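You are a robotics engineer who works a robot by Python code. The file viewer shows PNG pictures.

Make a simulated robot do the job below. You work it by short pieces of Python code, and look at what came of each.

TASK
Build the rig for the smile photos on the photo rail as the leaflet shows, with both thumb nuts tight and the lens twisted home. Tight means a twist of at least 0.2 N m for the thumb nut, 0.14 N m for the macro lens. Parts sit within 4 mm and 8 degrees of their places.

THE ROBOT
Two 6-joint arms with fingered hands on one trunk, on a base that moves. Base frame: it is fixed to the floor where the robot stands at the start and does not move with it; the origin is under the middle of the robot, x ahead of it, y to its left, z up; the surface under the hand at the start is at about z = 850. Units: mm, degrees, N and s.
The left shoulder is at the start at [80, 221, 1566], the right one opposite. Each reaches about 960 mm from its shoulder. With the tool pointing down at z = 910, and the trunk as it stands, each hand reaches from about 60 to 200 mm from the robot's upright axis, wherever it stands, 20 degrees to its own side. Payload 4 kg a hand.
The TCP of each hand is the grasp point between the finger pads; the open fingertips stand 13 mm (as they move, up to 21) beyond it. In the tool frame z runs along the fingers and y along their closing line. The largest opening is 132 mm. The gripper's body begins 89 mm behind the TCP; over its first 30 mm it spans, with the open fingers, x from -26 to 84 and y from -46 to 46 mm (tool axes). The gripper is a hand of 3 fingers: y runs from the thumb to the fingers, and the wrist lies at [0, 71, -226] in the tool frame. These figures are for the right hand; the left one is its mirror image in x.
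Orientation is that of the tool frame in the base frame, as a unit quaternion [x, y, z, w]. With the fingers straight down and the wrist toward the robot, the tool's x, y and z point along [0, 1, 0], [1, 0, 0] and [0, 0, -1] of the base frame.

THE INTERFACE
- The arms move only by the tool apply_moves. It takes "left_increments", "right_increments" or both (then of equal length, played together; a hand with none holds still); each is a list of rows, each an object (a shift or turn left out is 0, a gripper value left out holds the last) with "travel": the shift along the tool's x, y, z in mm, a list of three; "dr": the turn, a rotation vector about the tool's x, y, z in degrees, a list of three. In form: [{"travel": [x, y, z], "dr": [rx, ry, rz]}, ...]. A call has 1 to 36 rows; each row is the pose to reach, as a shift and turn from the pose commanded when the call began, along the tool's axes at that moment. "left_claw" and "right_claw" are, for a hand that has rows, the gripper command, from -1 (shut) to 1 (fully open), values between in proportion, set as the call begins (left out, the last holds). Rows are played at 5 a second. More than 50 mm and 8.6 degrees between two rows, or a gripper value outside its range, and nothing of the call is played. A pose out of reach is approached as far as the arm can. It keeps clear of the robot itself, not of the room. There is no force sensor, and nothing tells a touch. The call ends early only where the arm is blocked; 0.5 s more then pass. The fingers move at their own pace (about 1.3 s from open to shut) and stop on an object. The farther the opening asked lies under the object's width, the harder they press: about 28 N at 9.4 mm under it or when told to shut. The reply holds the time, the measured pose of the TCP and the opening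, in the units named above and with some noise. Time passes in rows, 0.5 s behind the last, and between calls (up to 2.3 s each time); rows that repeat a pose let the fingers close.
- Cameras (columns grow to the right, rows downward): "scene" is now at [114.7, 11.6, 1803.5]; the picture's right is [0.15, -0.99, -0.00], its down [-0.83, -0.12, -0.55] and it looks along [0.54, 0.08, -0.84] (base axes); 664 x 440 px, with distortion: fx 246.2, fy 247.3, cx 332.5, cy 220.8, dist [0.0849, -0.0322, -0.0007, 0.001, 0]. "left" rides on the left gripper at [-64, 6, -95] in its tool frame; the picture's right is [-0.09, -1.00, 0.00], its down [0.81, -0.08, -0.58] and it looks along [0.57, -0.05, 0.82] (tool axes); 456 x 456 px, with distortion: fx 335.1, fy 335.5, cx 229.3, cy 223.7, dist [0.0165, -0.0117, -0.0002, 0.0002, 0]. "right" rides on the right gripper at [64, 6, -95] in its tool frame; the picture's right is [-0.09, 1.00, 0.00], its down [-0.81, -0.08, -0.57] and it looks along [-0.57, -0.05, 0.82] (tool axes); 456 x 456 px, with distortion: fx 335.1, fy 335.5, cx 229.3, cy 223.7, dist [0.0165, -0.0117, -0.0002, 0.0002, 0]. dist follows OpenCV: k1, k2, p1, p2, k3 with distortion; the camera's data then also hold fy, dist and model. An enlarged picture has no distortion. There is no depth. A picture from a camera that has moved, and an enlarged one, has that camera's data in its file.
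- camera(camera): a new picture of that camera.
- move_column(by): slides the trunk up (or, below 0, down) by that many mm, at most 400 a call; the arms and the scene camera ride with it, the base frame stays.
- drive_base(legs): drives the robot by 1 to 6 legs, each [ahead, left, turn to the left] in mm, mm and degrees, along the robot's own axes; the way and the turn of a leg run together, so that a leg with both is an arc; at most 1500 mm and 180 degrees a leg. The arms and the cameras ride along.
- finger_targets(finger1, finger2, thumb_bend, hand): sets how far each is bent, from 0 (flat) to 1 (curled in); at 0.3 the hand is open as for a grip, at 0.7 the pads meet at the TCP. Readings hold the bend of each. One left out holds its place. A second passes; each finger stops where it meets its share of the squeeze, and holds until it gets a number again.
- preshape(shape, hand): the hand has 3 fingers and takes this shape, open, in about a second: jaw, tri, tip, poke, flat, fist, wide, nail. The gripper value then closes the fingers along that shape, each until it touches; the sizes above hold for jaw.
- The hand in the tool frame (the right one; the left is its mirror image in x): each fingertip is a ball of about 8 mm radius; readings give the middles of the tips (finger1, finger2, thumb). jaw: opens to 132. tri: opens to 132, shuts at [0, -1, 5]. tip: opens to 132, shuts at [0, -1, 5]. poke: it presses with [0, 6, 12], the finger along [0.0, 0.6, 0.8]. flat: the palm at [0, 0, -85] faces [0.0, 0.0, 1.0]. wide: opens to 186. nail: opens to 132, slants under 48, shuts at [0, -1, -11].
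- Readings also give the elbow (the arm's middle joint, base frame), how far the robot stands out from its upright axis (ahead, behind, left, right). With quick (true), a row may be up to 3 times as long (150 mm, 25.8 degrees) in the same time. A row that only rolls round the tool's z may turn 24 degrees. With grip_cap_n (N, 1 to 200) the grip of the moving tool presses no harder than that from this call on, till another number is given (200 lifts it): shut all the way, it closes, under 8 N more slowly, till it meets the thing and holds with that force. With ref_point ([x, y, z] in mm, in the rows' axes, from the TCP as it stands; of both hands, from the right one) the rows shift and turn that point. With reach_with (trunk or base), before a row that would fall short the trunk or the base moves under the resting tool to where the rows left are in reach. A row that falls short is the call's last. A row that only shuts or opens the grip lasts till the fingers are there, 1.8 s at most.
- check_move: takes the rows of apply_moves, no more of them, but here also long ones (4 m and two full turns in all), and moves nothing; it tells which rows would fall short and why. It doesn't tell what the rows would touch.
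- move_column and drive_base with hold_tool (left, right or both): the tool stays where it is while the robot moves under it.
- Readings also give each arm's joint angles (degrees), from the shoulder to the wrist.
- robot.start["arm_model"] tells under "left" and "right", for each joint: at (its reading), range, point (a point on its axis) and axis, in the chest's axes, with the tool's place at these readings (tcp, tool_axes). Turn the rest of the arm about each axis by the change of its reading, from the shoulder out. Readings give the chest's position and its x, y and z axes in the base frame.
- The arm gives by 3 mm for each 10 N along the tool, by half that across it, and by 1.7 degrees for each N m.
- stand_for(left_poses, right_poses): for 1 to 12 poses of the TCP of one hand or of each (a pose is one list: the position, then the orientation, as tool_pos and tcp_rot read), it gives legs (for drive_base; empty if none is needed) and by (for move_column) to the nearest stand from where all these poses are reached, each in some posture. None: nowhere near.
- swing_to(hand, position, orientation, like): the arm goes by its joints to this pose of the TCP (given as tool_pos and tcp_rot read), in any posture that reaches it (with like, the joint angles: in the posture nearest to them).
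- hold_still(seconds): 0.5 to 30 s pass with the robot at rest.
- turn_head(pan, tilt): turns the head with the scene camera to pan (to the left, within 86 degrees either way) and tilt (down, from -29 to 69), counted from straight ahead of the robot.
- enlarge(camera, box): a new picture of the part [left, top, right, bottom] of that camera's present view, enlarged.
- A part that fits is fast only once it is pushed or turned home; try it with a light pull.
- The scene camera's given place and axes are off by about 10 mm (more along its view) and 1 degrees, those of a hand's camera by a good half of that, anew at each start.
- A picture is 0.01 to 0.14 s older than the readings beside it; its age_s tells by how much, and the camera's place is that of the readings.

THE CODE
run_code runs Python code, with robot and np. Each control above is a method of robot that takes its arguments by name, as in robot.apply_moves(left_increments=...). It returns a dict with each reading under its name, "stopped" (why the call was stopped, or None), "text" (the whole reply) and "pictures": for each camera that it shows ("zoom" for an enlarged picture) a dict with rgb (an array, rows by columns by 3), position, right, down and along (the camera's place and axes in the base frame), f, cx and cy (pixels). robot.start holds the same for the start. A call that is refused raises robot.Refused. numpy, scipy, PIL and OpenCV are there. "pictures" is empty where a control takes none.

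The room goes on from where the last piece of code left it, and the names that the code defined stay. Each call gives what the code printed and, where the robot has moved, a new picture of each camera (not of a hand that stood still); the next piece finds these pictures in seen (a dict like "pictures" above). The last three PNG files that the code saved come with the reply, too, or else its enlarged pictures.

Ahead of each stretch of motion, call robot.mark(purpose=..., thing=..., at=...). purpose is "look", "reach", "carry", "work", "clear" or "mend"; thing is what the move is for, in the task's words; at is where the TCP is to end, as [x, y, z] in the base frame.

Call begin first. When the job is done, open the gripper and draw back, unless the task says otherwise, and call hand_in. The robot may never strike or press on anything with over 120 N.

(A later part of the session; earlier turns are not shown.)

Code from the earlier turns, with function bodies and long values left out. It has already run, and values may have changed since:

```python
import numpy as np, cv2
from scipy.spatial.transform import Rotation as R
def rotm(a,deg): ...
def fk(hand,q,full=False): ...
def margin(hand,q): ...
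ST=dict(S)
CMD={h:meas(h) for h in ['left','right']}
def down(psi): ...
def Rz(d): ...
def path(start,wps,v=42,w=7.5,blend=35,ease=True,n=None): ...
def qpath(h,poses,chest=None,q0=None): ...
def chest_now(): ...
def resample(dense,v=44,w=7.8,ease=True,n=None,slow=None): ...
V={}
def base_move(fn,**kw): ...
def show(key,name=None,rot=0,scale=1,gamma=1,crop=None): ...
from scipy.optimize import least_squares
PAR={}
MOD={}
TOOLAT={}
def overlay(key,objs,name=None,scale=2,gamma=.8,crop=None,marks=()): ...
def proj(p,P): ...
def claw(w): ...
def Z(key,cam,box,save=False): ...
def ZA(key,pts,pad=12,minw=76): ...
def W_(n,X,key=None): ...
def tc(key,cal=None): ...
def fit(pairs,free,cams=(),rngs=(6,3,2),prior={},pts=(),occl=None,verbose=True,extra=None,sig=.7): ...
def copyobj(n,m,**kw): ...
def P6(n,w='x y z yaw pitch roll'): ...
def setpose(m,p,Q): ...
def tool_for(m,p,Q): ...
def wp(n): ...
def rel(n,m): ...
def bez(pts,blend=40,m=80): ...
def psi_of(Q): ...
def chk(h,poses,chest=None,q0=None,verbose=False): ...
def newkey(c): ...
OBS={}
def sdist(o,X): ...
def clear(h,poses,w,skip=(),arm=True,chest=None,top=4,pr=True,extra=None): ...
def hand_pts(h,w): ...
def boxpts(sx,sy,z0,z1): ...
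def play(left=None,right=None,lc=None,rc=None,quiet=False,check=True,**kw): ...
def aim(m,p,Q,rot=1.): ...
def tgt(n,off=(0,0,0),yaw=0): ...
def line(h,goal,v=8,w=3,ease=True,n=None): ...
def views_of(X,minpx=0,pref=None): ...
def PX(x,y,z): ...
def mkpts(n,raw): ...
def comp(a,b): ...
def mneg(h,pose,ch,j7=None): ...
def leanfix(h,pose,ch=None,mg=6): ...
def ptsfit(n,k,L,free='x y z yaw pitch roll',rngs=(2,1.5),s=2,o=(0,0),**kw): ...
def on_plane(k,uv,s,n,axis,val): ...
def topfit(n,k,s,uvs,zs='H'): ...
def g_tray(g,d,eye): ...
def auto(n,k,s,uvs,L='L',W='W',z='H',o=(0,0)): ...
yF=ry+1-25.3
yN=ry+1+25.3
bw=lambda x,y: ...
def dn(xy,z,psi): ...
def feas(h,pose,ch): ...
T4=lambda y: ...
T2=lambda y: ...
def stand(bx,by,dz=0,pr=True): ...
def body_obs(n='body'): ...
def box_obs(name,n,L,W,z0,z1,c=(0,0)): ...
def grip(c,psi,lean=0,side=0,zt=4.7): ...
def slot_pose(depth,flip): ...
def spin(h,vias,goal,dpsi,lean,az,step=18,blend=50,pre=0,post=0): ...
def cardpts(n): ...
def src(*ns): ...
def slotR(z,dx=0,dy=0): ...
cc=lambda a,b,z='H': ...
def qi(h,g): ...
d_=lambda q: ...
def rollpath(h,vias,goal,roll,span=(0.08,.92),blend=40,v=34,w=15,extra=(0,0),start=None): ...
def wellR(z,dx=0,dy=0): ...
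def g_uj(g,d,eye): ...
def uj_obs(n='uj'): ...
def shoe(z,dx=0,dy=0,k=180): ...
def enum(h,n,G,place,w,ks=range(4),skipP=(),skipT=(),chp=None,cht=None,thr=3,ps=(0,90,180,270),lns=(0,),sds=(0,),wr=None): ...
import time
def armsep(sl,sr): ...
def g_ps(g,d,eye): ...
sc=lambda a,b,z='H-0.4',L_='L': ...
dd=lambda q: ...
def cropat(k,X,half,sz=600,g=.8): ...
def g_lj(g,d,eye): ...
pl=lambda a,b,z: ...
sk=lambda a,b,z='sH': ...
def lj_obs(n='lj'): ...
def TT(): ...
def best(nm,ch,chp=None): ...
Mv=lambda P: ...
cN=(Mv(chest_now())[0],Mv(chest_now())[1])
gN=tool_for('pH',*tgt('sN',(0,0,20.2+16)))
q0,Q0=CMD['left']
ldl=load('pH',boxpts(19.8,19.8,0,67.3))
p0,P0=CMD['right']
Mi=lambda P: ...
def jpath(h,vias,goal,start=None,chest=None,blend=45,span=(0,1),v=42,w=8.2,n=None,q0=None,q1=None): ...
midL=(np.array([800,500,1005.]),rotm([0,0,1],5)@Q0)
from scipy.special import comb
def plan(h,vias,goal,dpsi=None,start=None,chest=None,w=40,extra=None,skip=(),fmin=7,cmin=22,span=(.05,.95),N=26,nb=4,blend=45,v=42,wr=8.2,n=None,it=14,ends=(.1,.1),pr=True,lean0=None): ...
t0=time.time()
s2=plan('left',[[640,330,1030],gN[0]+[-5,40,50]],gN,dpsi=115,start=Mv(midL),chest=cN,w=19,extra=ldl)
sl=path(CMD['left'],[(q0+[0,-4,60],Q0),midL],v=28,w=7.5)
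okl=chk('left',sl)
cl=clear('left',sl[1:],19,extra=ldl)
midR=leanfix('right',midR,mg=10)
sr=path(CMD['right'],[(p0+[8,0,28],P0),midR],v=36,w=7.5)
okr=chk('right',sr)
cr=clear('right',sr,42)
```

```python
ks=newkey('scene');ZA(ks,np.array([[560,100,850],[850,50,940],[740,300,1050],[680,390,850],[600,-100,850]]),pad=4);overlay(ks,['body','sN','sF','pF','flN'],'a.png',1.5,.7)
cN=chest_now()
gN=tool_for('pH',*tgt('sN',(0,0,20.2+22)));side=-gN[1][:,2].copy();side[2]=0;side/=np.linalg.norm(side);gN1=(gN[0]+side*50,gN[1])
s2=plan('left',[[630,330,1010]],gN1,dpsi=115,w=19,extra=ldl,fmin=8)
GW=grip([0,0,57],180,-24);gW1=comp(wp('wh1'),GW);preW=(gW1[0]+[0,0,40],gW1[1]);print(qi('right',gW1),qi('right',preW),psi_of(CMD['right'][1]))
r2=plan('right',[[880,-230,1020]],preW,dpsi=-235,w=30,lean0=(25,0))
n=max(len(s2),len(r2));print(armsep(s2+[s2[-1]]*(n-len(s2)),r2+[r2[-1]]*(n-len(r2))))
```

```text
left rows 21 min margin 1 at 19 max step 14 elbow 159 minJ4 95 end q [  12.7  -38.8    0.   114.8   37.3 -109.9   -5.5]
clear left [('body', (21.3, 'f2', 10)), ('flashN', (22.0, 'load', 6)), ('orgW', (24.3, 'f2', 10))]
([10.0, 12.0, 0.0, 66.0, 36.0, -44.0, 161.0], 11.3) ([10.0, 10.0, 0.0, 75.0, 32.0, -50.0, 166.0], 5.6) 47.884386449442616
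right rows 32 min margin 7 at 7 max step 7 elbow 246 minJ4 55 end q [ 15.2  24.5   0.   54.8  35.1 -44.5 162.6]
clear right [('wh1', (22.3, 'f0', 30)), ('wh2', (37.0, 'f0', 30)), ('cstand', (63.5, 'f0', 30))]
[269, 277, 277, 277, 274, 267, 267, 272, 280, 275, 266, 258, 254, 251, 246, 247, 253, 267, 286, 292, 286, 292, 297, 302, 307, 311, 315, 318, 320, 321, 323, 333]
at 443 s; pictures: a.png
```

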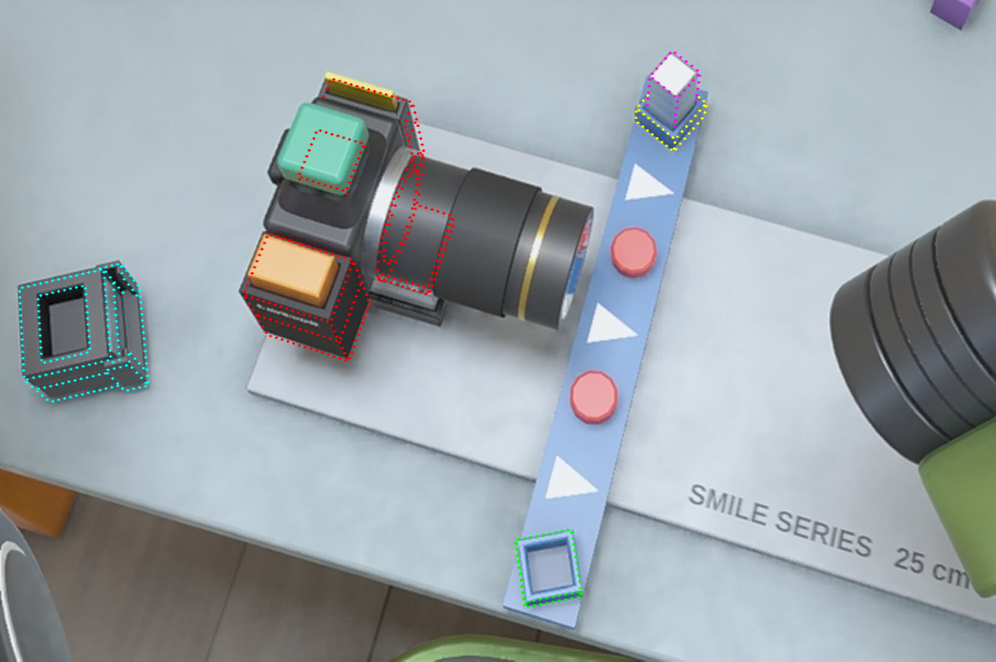

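```python
gN=tool_for('pH',*tgt('sN',(0,0,20.2+15)));gN1=(gN[0]-side*5,gN[1]);print(qi('left',gN1))
s2=plan('left',[[630,330,1010],gN1[0]+[-5,45,40]],gN1,dpsi=115,w=19,extra=ldl,fmin=8,it=20)
r2=plan('right',[[880,-230,1020]],preW,dpsi=-235,w=30,lean0=(25,0),wr=8.4)
n=max(len(s2),len(r2));sep=armsep(s2+[s2[-1]]*(n-len(s2)),r2+[r2[-1]]*(n-len(r2)));print(min(sep))
```

```text
([-14.0, -52.0, 0.0, 116.0, 50.0, -81.0, 9.0], 13.8)
left rows 20 min margin 2 at 8 max step 11 elbow 187 minJ4 95 end q [ -9.1 -34.9   0.  112.   46.4 -96.5  11.4]
clear left [('flashN', (14.9, 'load', 5)), ('g_bsN', (15.7, 'load', 18)), ('g_bar', (35.6, 'load', 18))]
right rows 31 min margin 7 at 7 max step 7 elbow 246 minJ4 55 end q [ 15.2  24.5   0.   54.8  35.1 -44.5 162.6]
clear right [('wh1', (22.3, 'f0', 29)), ('wh2', (37.0, 'f0', 29)), ('cstand', (63.5, 'f0', 29))]
242
at 443 s; pictures: none, as the robot has not moved
```

```python
robot.mark(purpose='carry',thing='third post to the near socket of the flash bar (right hand goes to a white card)',at=[float(x) for x in gN[0]-[0,0,35]])
play(left=s2,right=r2,rc=claw(24))
kl=newkey('left');ZA(kl,np.vstack([W_('sN',boxpts(30,30,0,24)),W_('pH',boxpts(20,20,0,67))]),pad=16);overlay(kl,['sN','pH'],'a.png',2,.7)
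k1=newkey('right');ZA(k1,W_('wh1',boxpts(4,47,10,66)),pad=16);overlay(k1,['wh1'],'b.png',2)
```

```text
left pos [584.5  99.3 960.6] err [ 0.4 -1.1 -1. ] rot err [0.17, -0.36, 0.0] w 18.8 t 450.0
right pos [ 998.9 -252.4  953.9] err [-1.6 -1.7  1.8] rot err [-0.14, 0.01, -0.1] w 24.6 t 450.0
at 450 s; pictures: scene, right, left, a.png, b.png
```

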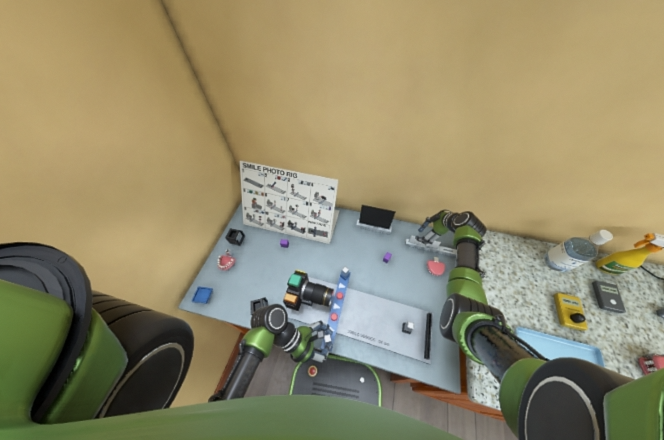

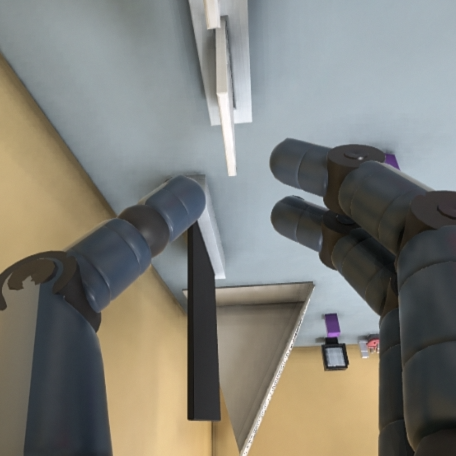

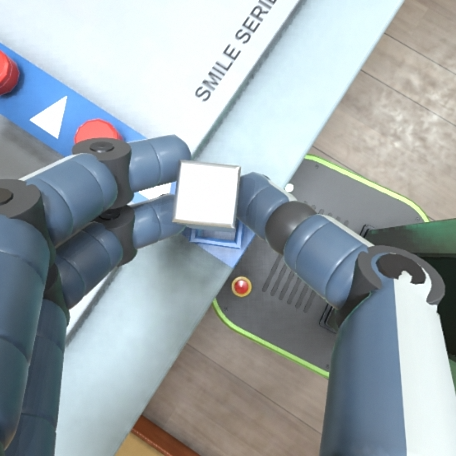

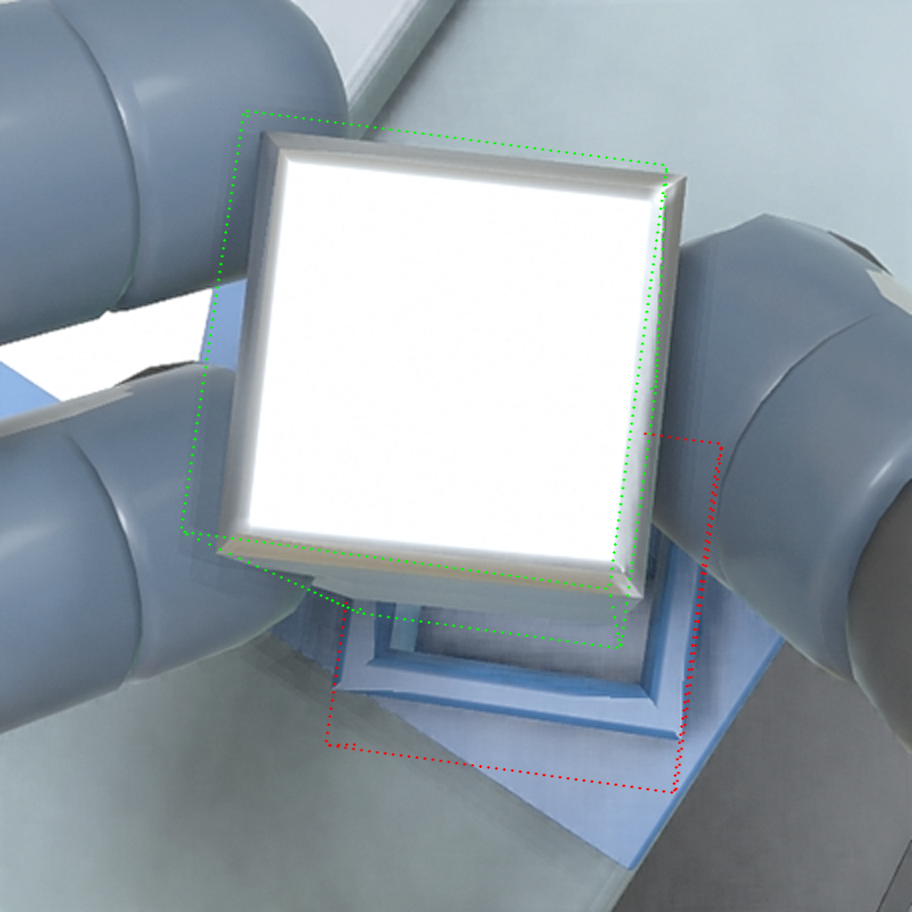

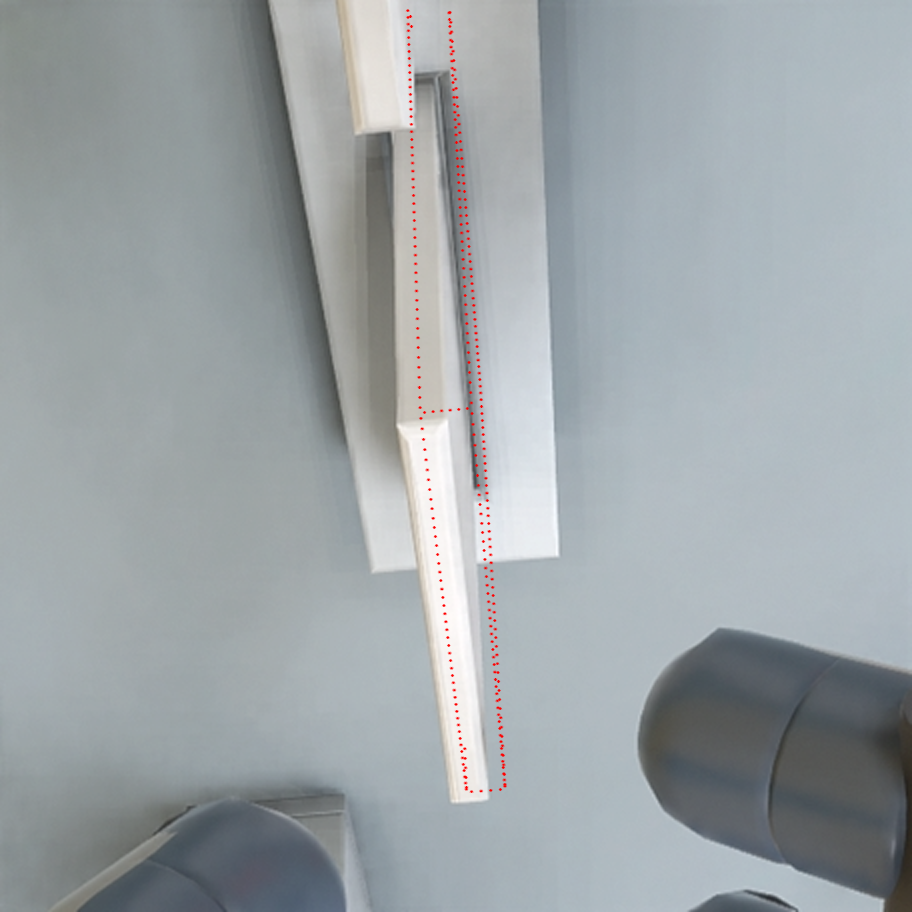

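```python
kl2=newkey('left');Z(kl2,'left',[174,190,250,266])
a_=V[kl2]['rgb'].astype(float);a_=np.clip((a_-90)*2,0,255).astype(np.uint8);show(a_,'a.png',0,2)
V['r54w']=V[k1];TOOLAT['r54w']=TOOLAT[k1];Z('r54','right',[0,0,456,456]);Z('r54b','right',[130,165,330,430])
```

```text
at 450 s; pictures: a.png
```

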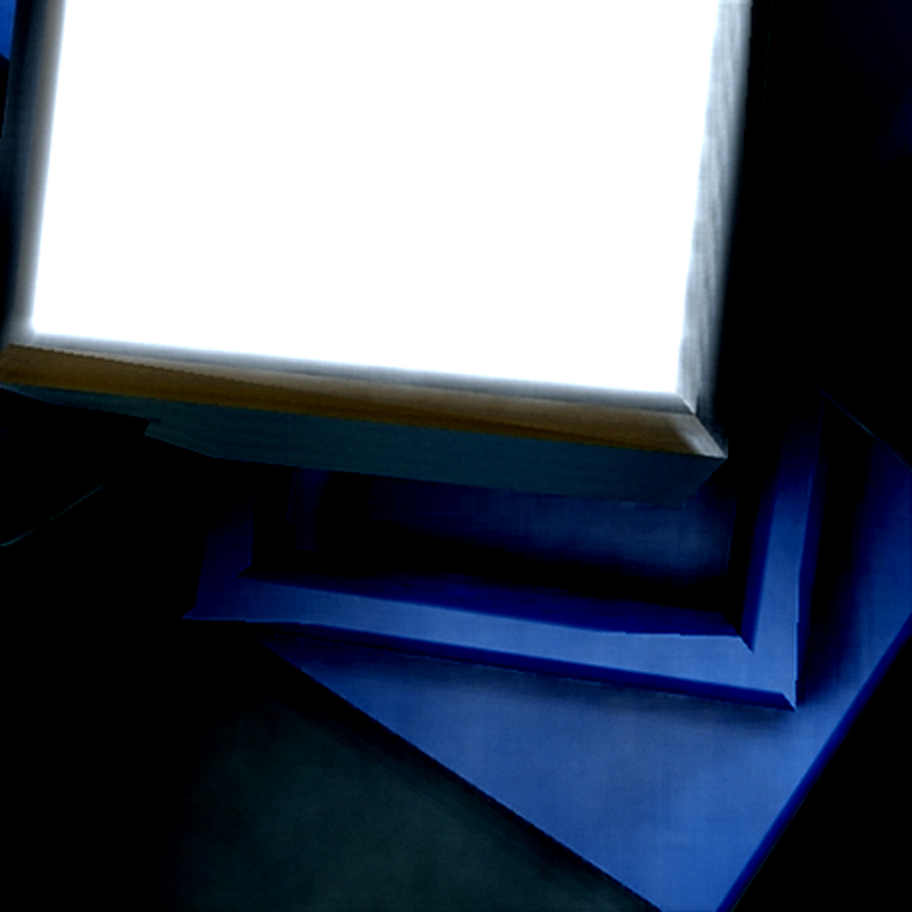

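```python
La=auto('pH',kl,2,[(260,130),(687,178),(644,599),(215,552)],z=66.9);Lb=auto('pH',kl2,2,[(214,457),(678,508)],z=.3)
fit([],P6('pH'),pts=mkpts('pH',{kl:(2,(0,0),La),kl2:(2,(0,0),Lb)}),prior={'pH.x':2,'pH.z':2,'pH.y':2},verbose=2)
Ls=auto('sN',kl2,2,[(182,619),(796,711)],L='L',W='L',z=19.8)
ptsfit('sN',kl2,Ls,free='x y z yaw',rngs=None,prior={'sN.z':1.5},verbose=2);print(rel('pH','sN'))
overlay(kl2,['sN','pH'],'a.png',2,.7)
g=aim('pH',*tgt('sN',(0,0,23.2)));print(g[0]-CMD['left'][0],qi('left',g))
```

```text
pH.x=33.23(0.29)  pH.y=-2.51(0.10)  pH.z=43.83(0.39)  pH.yaw=2.03(0.32)  pH.pitch=37.61(0.11)  pH.roll=-175.85(0.25)
sN.x=584.42(0.15)  sN.y=100.39(0.10)  sN.z=871.38(0.97)  sN.yaw=102.97(0.39)
(array([-3. , -2.4, 34.2]), array([ 2.4,  1.6, -2.3]))
[ -0.5   1.5 -10.9] ([-8.0, -50.0, 0.0, 114.0, 47.0, -89.0, 6.0], 16.4)
at 450 s; pictures: a.png
```

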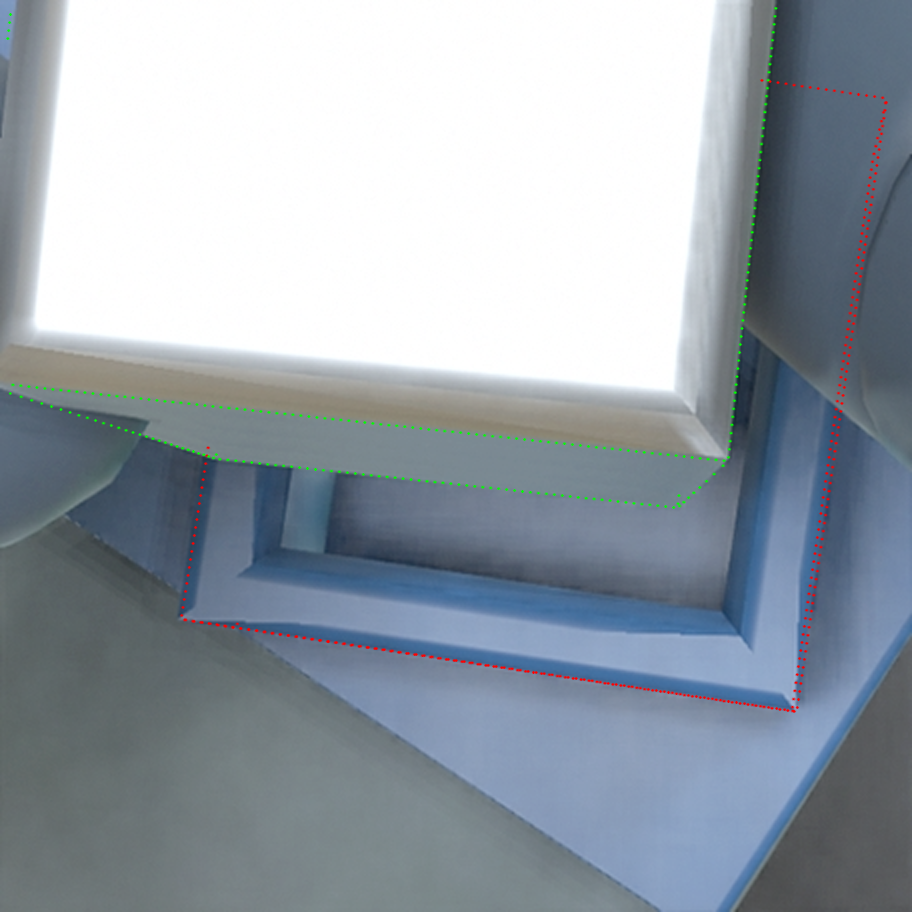

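```python
play(left=line('left',g,v=5,w=1.5));print(rel('pH','sN'))
kl2=newkey('left');Z(kl2,'left',[168,185,250,267]);overlay(kl2,['sN','pH'],'a.png',2,.7);show(kl2,'b.png',0,2,.7)
```

```text
left pos [583.8 101.1 950.9] err [ 0.2 -0.8  0.3] rot err [-0.01, -0.13, 0.04] w 18.8 t 451.4
(array([ 0.2,  0.4, 24.5]), array([0.1, 0.1, 0.3]))
at 451 s; pictures: scene, left, a.png, b.png
```

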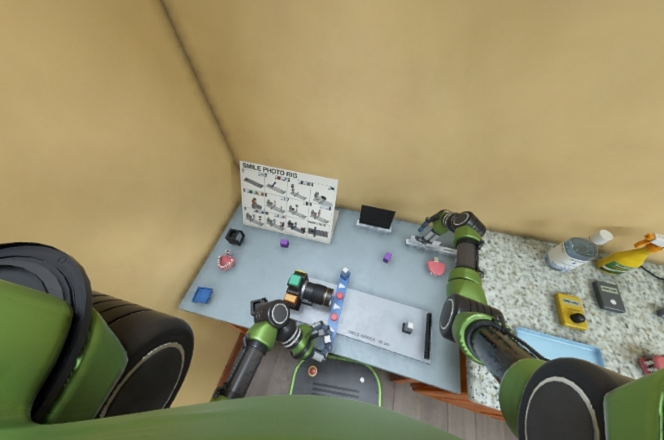

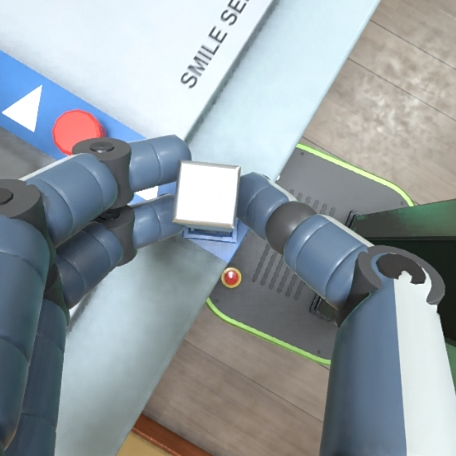

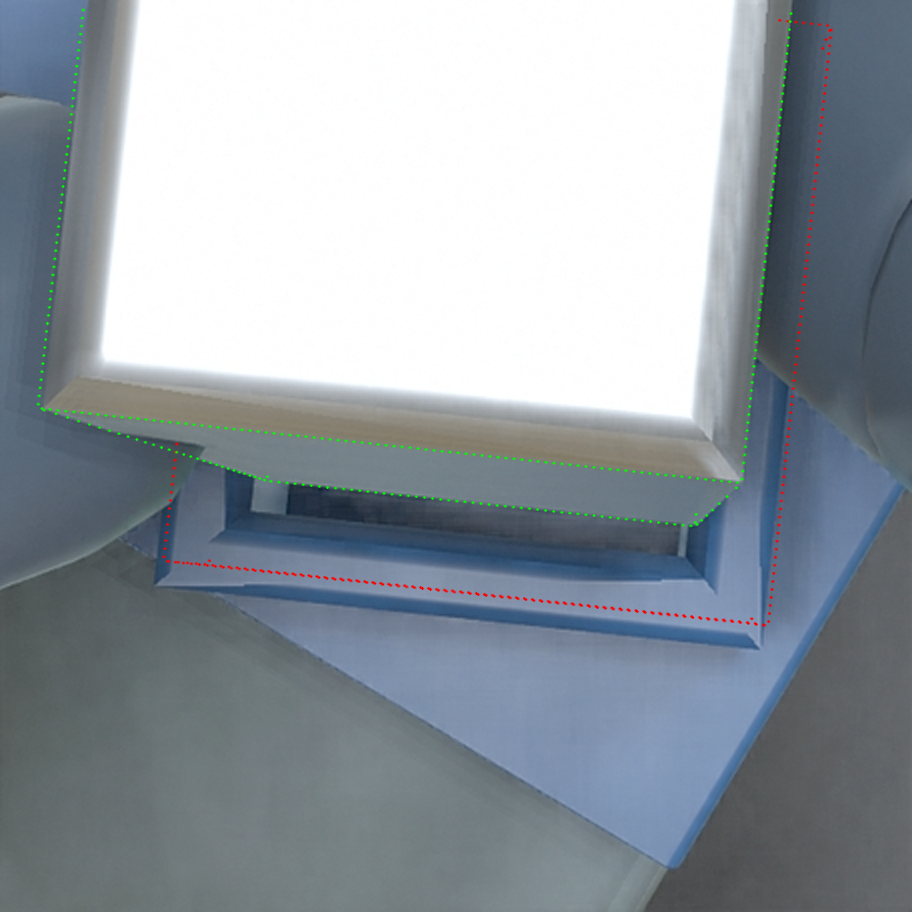

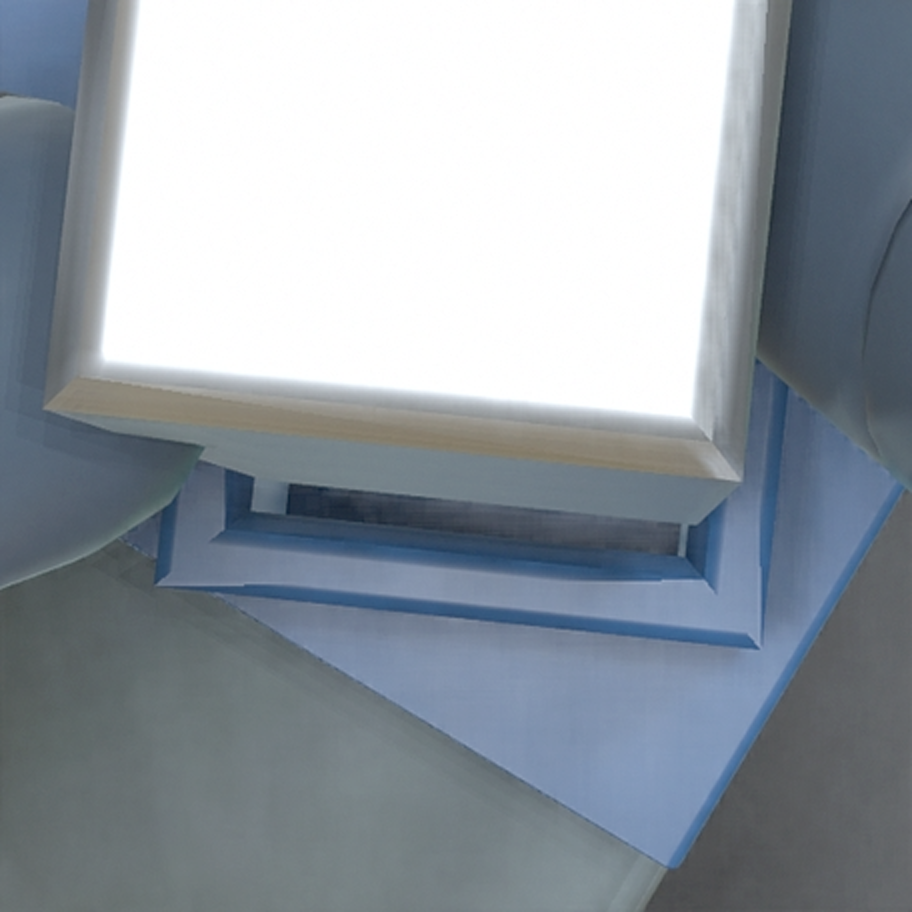

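```python
Ls=auto('sN',kl2,2,[(155,586),(761,650)],L='L',W='L',z=19.8)
ptsfit('sN',kl2,Ls,free='x y z yaw',rngs=None,prior={'sN.z':1.5},verbose=2);r_=rel('pH','sN');print(r_)
side=wp('sN')[1]@np.array([-r_[0][0],-r_[0][1],0]);p,Q=CMD['left'];D=r_[0][2]-1.2
play(left=[(p+side+[0,0,-dz],Q) for dz in (1,3.5,7.5,13,D-3.5,D)])
print(rel('pH','sN'),ST['left_fingertips'])
kl2=newkey('left');Z(kl2,'left',[150,140,270,260]);overlay(kl2,['sN','pH'],'a.png',2,.7)
```

```text
sN.x=584.37(0.14)  sN.y=101.63(0.10)  sN.z=871.81(0.95)  sN.yaw=103.05(0.40)
(array([-1. ,  0.6, 24.1]), array([-0. ,  0.1,  0.3]))
left pos [583.  101.4 929.2] err [-1.  -1.7  1.5] rot err [-0.08, -0.22, 0.07] w 18.8 t 453.1
(array([-0.6,  1.3,  2.4]), array([0. , 0.2, 0.2])) [[-12.1, 15.4, 4.3], [12.1, 14.4, 4.1], [-0.6, -15.6, 2.5]]
at 453 s; pictures: scene, left, a.png
```

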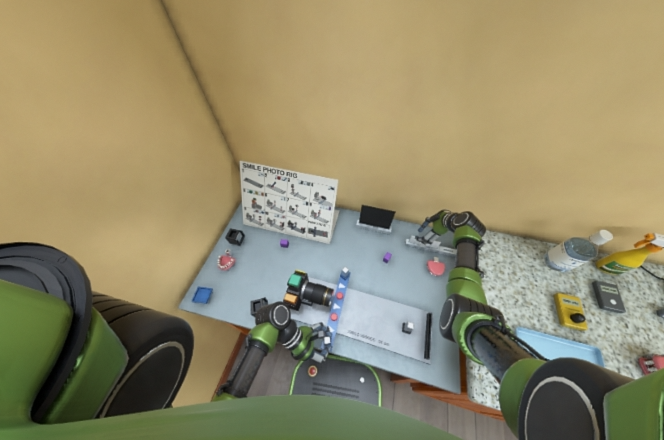

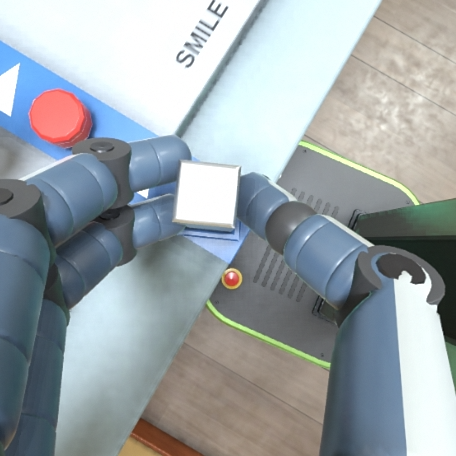

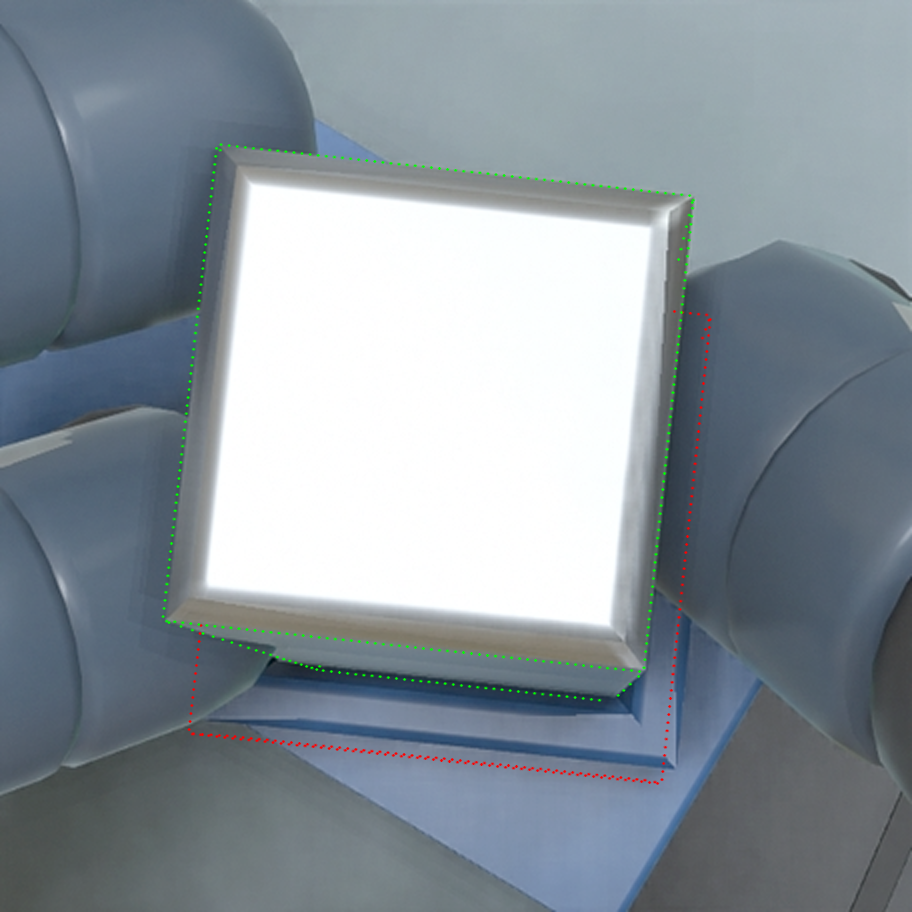

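```python
ch=chest_now();copyobj('pA','pN',parent='sN');setpose('pN',np.zeros(3),np.eye(3));box_obs('postN','pN',20,20,0,67.3)
zF=871.5+67.3-19.1;PF=(np.r_[wp('sF')[0][:2],zF],Rz(yF));PN=(np.array([584,102.5,zF]),Rz(yN))
for n,P,sk_ in (('flN',PN,'flashN'),('flF',PF,'flashF')):
    out=[]
    for p_ in (90,270):
        for ln in (-25,-18,-10,0,10,18,25,35):
            for sd in (-10,-5,0,5,10):
                G=grip([-3,0,56],p_,ln,sd);g=comp(wp(n),G);gp=comp(P,G)
                f=min(feas('left',g,ch),feas('left',(g[0]+[0,0,45],g[1]),ch)+3);f2=min(feas('left',gp,ch),feas('left',(gp[0]+[0,0,35],gp[1]),ch)+1)
                if min(f,f2)>2: out.append((p_,ln,sd,round(f),round(f2),clear('left',[g],66,skip=(sk_,),pr=False),clear('left',[gp],62,pr=False),round(mneg('left',g,ch)[6]),round(mneg('left',gp,ch)[6])))
    print(n);[print('  ',o) for o in out]
```

```text
flN
   (270, -25, -10, 15, 5, 25.0, 28.9, -156, -117)
   (270, -25, -5, 16, 4, 22.1, 34.4, -149, -113)
   (270, -25, 0, 19, 3, 17.8, 34.7, -142, -110)
   (270, -25, 5, 21, 2, 13.6, 31.8, -133, -106)
   (270, -18, -10, 10, 9, 38.9, 30.9, -162, -113)
   (270, -18, -5, 11, 9, 34.9, 35.6, -156, -109)
   (270, -18, 0, 13, 8, 30.4, 35.7, -149, -106)
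   (270, -18, 5, 15, 6, 25.7, 32.9, -139, -102)
   (270, -18, 10, 17, 4, 22.0, 30.0, -128, -99)
   (270, -10, -5, 4, 15, 44.1, 35.6, -167, -105)
   (270, -10, 0, 3, 14, 45.3, 36.9, -162, -101)
   (270, -10, 5, 4, 12, 41.4, 34.1, -155, -97)
   (270, -10, 10, 5, 10, 38.3, 31.2, -144, -93)
flF
   (270, -25, 5, 38, 2, 7.3, 26.6, 134, -167)
   (270, -25, 10, 42, 7, 4.1, 23.8, 127, -161)
   (270, 0, 10, 43, 2, 7.0, 26.7, 112, 170)
   (270, 10, -5, 16, 2, 7.9, 35.8, 122, 169)
   (270, 10, 0, 24, 4, 8.3, 33.1, 119, 167)
   (270, 10, 5, 29, 7, 8.8, 30.6, 114, 164)
   (270, 10, 10, 31, 10, 6.8, 28.5, 109, 160)
   (270, 18, 10, 12, 15, -12.2, 29.7, 101, 153)
at 453 s; pictures: none, as the robot has not moved
```

```python
def flash_obs(name,n):
    box_obs(name,n,44.4,47.9,0,69.5,(-2.8,0));box_obs(name+'h',n,12.9,54,17,63.4,(21,0))
flash_obs('flashN','flN');flash_obs('flashF','flF')
GFN=grip([-6.5,0,56],270,-14,0);gfn=comp(wp('flN'),GFN);pre=(gfn[0]+[0,0,42],gfn[1]);print(qi('left',gfn),qi('left',pre));clear('left',[gfn],44);clear('left',[gfn],68)
p,Q=CMD['left'];up=np.array([0,0,1.])*.8-.3*Q[:,2]
s1=[(p,Q),(p,Q),(p,Q),(p+up*9,Q),(p+up*24,Q)]
s2=plan('left',[p+[0,25,60],[620,280,1000],pre[0]+[-10,-20,15]],pre,dpsi=-177,start=s1[-1],w=50,fmin=8,it=20)
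chk('left',s1+s2);print(np.array([np.r_[p_,psi_of(Q_),np.degrees(np.arccos(-Q_[2,2]))] for p_,Q_ in s2]).round())
```

```text
([7.0, -30.0, 0.0, 108.0, -29.0, -43.0, -156.0], np.float64(7.1)) ([7.0, -32.0, 0.0, 116.0, -26.0, -49.0, -160.0], np.float64(6.7))
clear left [('flashN', (-2.6, 't0', 0)), ('flashNh', (1.8, 'f0', 0)), ('body', (41.0, 'box0', 0)), ('orgW', (42.3, 'box0', 0))]
clear left [('flashN', (9.3, 't0', 0)), ('flashNh', (9.8, 'f0', 0)), ('body', (41.0, 'box0', 0)), ('orgW', (42.3, 'box0', 0))]
left rows 25 min margin 8 at 5 max step 8 elbow 200 minJ4 113 end q [   7.2  -31.9    0.   115.7  -26.4  -48.7 -159.9]
clear left [('flashN', (18.8, 'f0', 23)), ('postN', (20.3, 't0', 0)), ('body', (21.9, 'f2', 10))]
left rows 30 min margin 8 at 10 max step 8 elbow 200 minJ4 104 end q [   7.2  -31.9    0.   115.7  -26.4  -48.7 -159.9]
[[ 583.  116.  967.   14.   38.]
 [ 582.  123.  964.    7.   37.]
 [ 581.  132.  959.    1.   37.]
 [ 582.  143.  954.   -6.   37.]
 [ 584.  154.  950.  -14.   36.]
 [ 586.  165.  948.  -22.   35.]
 [ 590.  176.  946.  -30.   33.]
 [ 593.  187.  946.  -39.   32.]
 [ 597.  198.  947.  -48.   30.]
 [ 601.  209.  949.  -56.   28.]
 [ 605.  221.  952.  -65.   26.]
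 [ 609.  233.  954.  -73.   24.]
 [ 613.  245.  957.  -81.   22.]
 [ 618.  257.  959.  -89.   20.]
 [ 623.  269.  960.  -97.   18.]
 [ 629.  281.  961. -105.   16.]
 [ 635.  292.  961. -113.   14.]
 [ 641.  303.  961. -121.   13.]
 [ 647.  313.  960. -128.   11.]
 [ 653.  323.  960. -136.   10.]
 [ 659.  333.  960. -143.   10.]
 [ 664.  341.  961. -150.   10.]
 [ 669.  350.  962. -158.   12.]
 [ 672.  356.  961. -163.   14.]
 [ 678.  367.  953. -163.   14.]]
at 453 s; pictures: none, as the robot has not moved
```

```python
assert clear('left',s2[12:],66)>10
robot.mark(purpose='clear',thing='third post',at=[float(x) for x in s1[-1][0]])
play(left=s1,lc=claw(42),quiet=True)
kl2=newkey('left');ZA(kl2,np.vstack([W_('sN',boxpts(30,30,0,24)),W_('pN',boxpts(20,20,0,67))]),pad=12);overlay(kl2,['sN','pN'],'b.png',2,.7)
robot.mark(purpose='reach',thing='near flash',at=[float(x) for x in gfn[0]])
play(left=s2[:12],quiet=True);play(left=s2[12:],lc=claw(66))
kl=newkey('left');ZA(kl,W_('flN',boxpts(54,54,0,70)),pad=10);overlay(kl,['flN'],'a.png',2,.55)
```

```text
clear left [('flashN', (20.2, 't0', 5)), ('body', (22.0, 'f2', 0)), ('orgW', (23.6, 'f3', 0)), ('flashNh', (26.3, 't0', 5))]
left pos [674.8 365.6 952.6] err [-2.8 -1.2 -0.3] rot err [0.31, -0.05, 0.17] w 65.8 t 461.6
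at 462 s; pictures: scene, left, b.png, a.png
```

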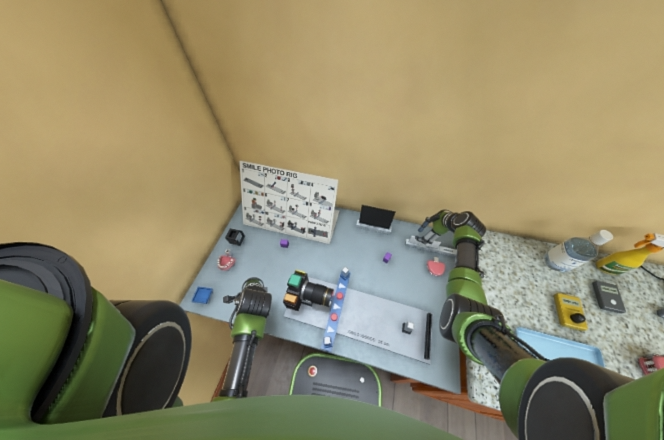

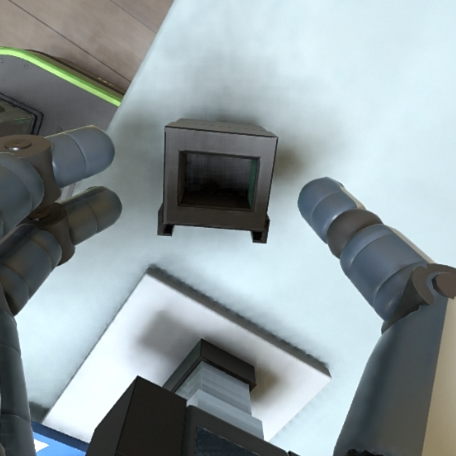

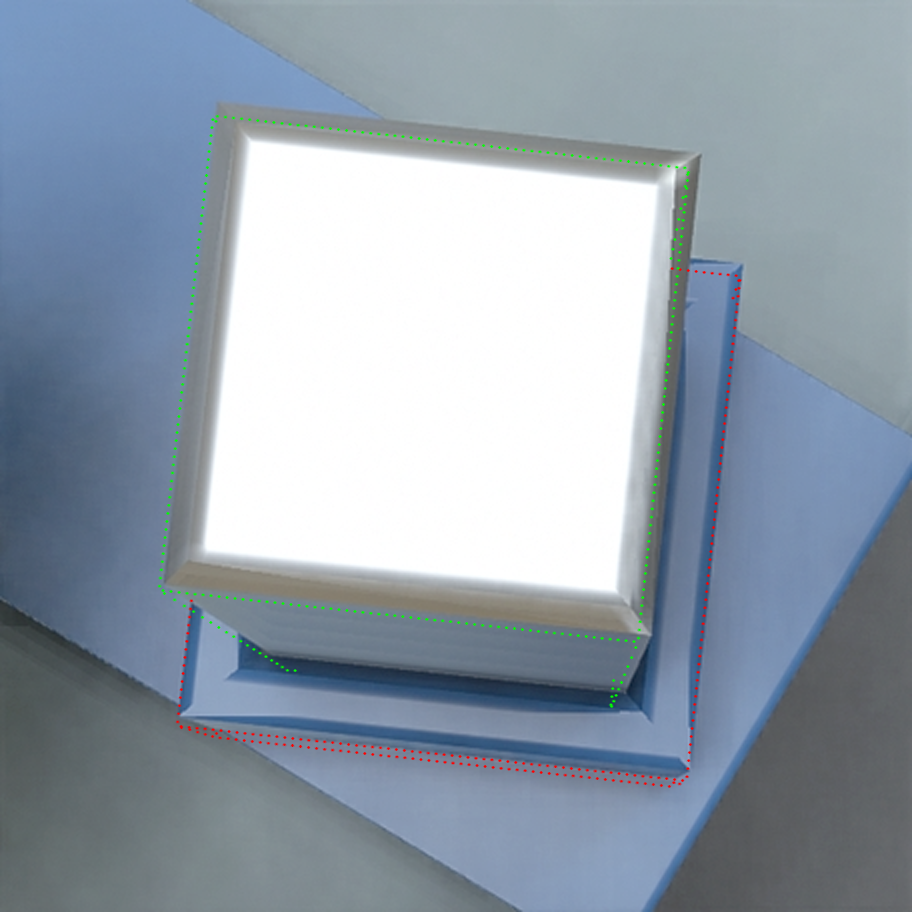

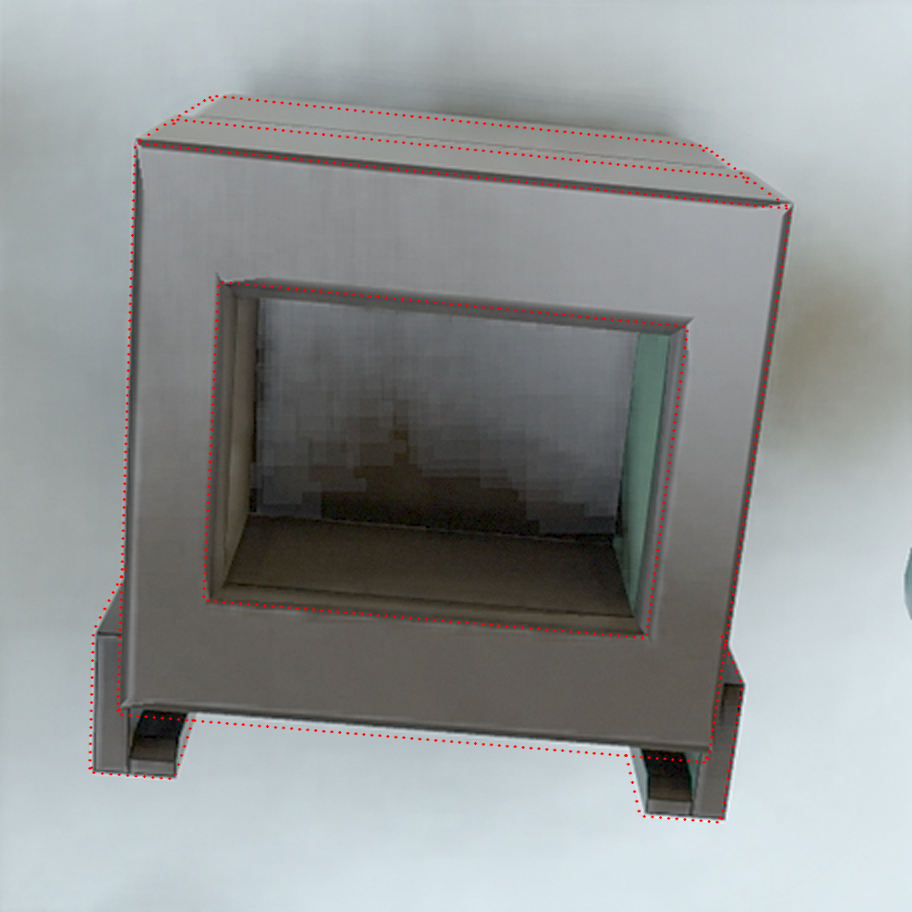

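```python
V['l55f']=V[kl];TOOLAT['l55f']=TOOLAT[kl]
def flpts(d):
    out=[]
    for nm,(u,v) in d.items():
        s=-1 if nm[-1]=='m' else 1;k=nm[:-1]
        X={'tb':PX('bx0','%d*W/2'%s,'H-0.3'),'tf':PX('bx1','%d*W/2'%s,'H-0.3'),'bb':PX('bx0','%d*W/2'%s,'z0'),'hf':PX('hx1','%d*hw'%s,'hz1'),'hb':PX('hx0','%d*hw'%s,'hz1'),'lp':PX('hx1','%d*ly'%s,'hz1'),'sl':PX('lx','%d*hi'%s,'hz1'),'hfb':PX('hx1','%d*hw'%s,'hz0'),'sm':PX('bx0','%d*W/2'%s,'zs'),'ft':PX('-f/2','%d*f/2'%s,0),'bf':PX('bx1','%d*W/2'%s,'z0')}[k];out.append((X,u,v))
    return out
L55=flpts(dict(tbm=(136,139),tbp=(794,203),tfm=(121,707),tfp=(710,749),bbm=(219,95),bbp=(700,143),hfm=(94,771),hfp=(724,820),lpm=(175,776),lpp=(645,812),slm=(130,760),slp=(693,803),hbm=(96,635),hbp=(744,685)))
fd=['flash:'+q for q in 'bx1 W hw hx0 hx1 ly lx hi hz1'.split()]
fit([],P6('flN','x y z yaw')+fd,pts=mkpts('flN',{kl:(2,(0,0),L55)}),prior={**{q:.5 for q in fd},'flash:W':.15,'flN.z':1.5},verbose=2)
df=lambda q:PAR['flash:'+q]
print((proj(tc(kl),W_('flN',[l[0](df) for l in L55]))*2+.5-np.array([l[1:] for l in L55])).T)
for uv in ((238,296),(671,335),(637,620),(223,588)): print(on_plane(kl,uv,2,'flN',2,68.2))
```

```text
flN.x=679.28(0.08)  flN.y=361.99(0.13)  flN.z=850.10(0.57)  flN.yaw=-73.01(0.12)  flash:bx1=18.91(0.24)  flash:W=47.67(0.14)  flash:hw=26.85(0.16)  flash:hx0=14.98(0.24)  flash:hx1=27.23(0.25)  flash:ly=20.00(0.18)  flash:lx=25.95(0.26)  flash:hi=23.93(0.19)  flash:hz1=63.48(0.44)
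[[ 1.8 -3.4  1.   1.  -5.2  4.7 -0.4  0.2  0.6  0.2 -1.  -0.4  0.7  0.2]
 [ 1.2  0.5 -1.2  2.7 -1.1 -0.6 -0.2 -1.4  1.   0.6 -0.5 -0.6 -1.5  0.5]]
[-14.3 -16.2  68.2]
[-14.3  16.4  68.2]
[ 8.5 16.6 68.2]
[  8.7 -16.4  68.2]
at 462 s; pictures: none, as the robot has not moved
```

```python
print([n for n in MOD if n.startswith('fl')])
vs=views_of([679,362,862],1.5);print(vs[:16])
vs2=views_of([968,536,862],1.2);print(vs2[:16])
```

```text
['flN', 'flF', 'flN@r35f', 'flN@l11f', 'flN@s_102', 'flF@l30f', 'flF@s40L']
[(np.float64(4.77), 'l_272', [665.0, 399.0, 1065.0]), (np.float64(4.77), 'l55f', [665.0, 399.0, 1065.0]), (np.float64(4.63), 'l11f', [604.0, 459.0, 1044.0]), (np.float64(4.29), 'r_233', [665.0, 110.0, 1075.0]), (np.float64(4.19), 'r35f', [652.0, -4.0, 1008.0]), (np.float64(2.74), 'l2rail', [638.0, 417.0, 1176.0]), (np.float64(2.62), 'r_230', [668.0, 106.0, 1090.0]), (np.float64(1.88), 's42b', [329.0, 290.0, 1579.0]), (np.float64(1.87), 's_208', [328.0, 292.0, 1838.0]), (np.float64(1.87), 's_207', [331.0, 291.0, 1838.0]), (np.float64(1.87), 's_197', [328.0, 292.0, 1838.0]), (np.float64(1.87), 's_193', [330.0, 292.0, 1838.0]), (np.float64(1.87), 's_189', [329.0, 292.0, 1838.0]), (np.float64(1.87), 's_185', [329.0, 292.0, 1838.0]), (np.float64(1.87), 's_181', [329.0, 292.0, 1838.0]), (np.float64(1.86), 's_128', [326.0, 292.0, 1838.0])]
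[(np.float64(4.11), 'l46f', [715.0, 530.0, 1066.0]), (np.float64(3.81), 'l30f', [822.0, 417.0, 1181.0]), (np.float64(3.59), 'l52j', [713.0, 526.0, 1010.0]), (np.float64(2.03), 'l40j', [676.0, 206.0, 1045.0]), (np.float64(1.99), 'l4', [803.0, 467.0, 952.0]), (np.float64(1.9), 'l5', [800.0, 466.0, 960.0]), (np.float64(1.86), 'r35b', [652.0, -4.0, 1008.0]), (np.float64(1.74), 'r_231', [668.0, 106.0, 1090.0]), (np.float64(1.55), 'l3b', [802.0, 463.0, 1010.0]), (np.float64(1.55), 'l3', [802.0, 463.0, 1010.0]), (np.float64(1.43), 'l2bar', [638.0, 417.0, 1176.0]), (np.float64(1.37), 's4', [416.0, 122.0, 1820.0]), (np.float64(1.37), 's11b', [415.0, 122.0, 1820.0]), (np.float64(1.36), 'l_103', [676.0, 206.0, 1045.0]), (np.float64(1.36), 'l11p', [604.0, 459.0, 1044.0]), (np.float64(1.28), 's_102', [317.0, 140.0, 1839.0])]
at 462 s; pictures: none, as the robot has not moved
```

```python
overlay('r35f',['flN@r35f'],'a.png',2,.55);overlay('l11f',['flN@l11f'],'b.png',2,.55);overlay('l46f',['flF'],'c.png',2,.55)
```

```text
at 462 s; pictures: a.png, b.png, c.png
```

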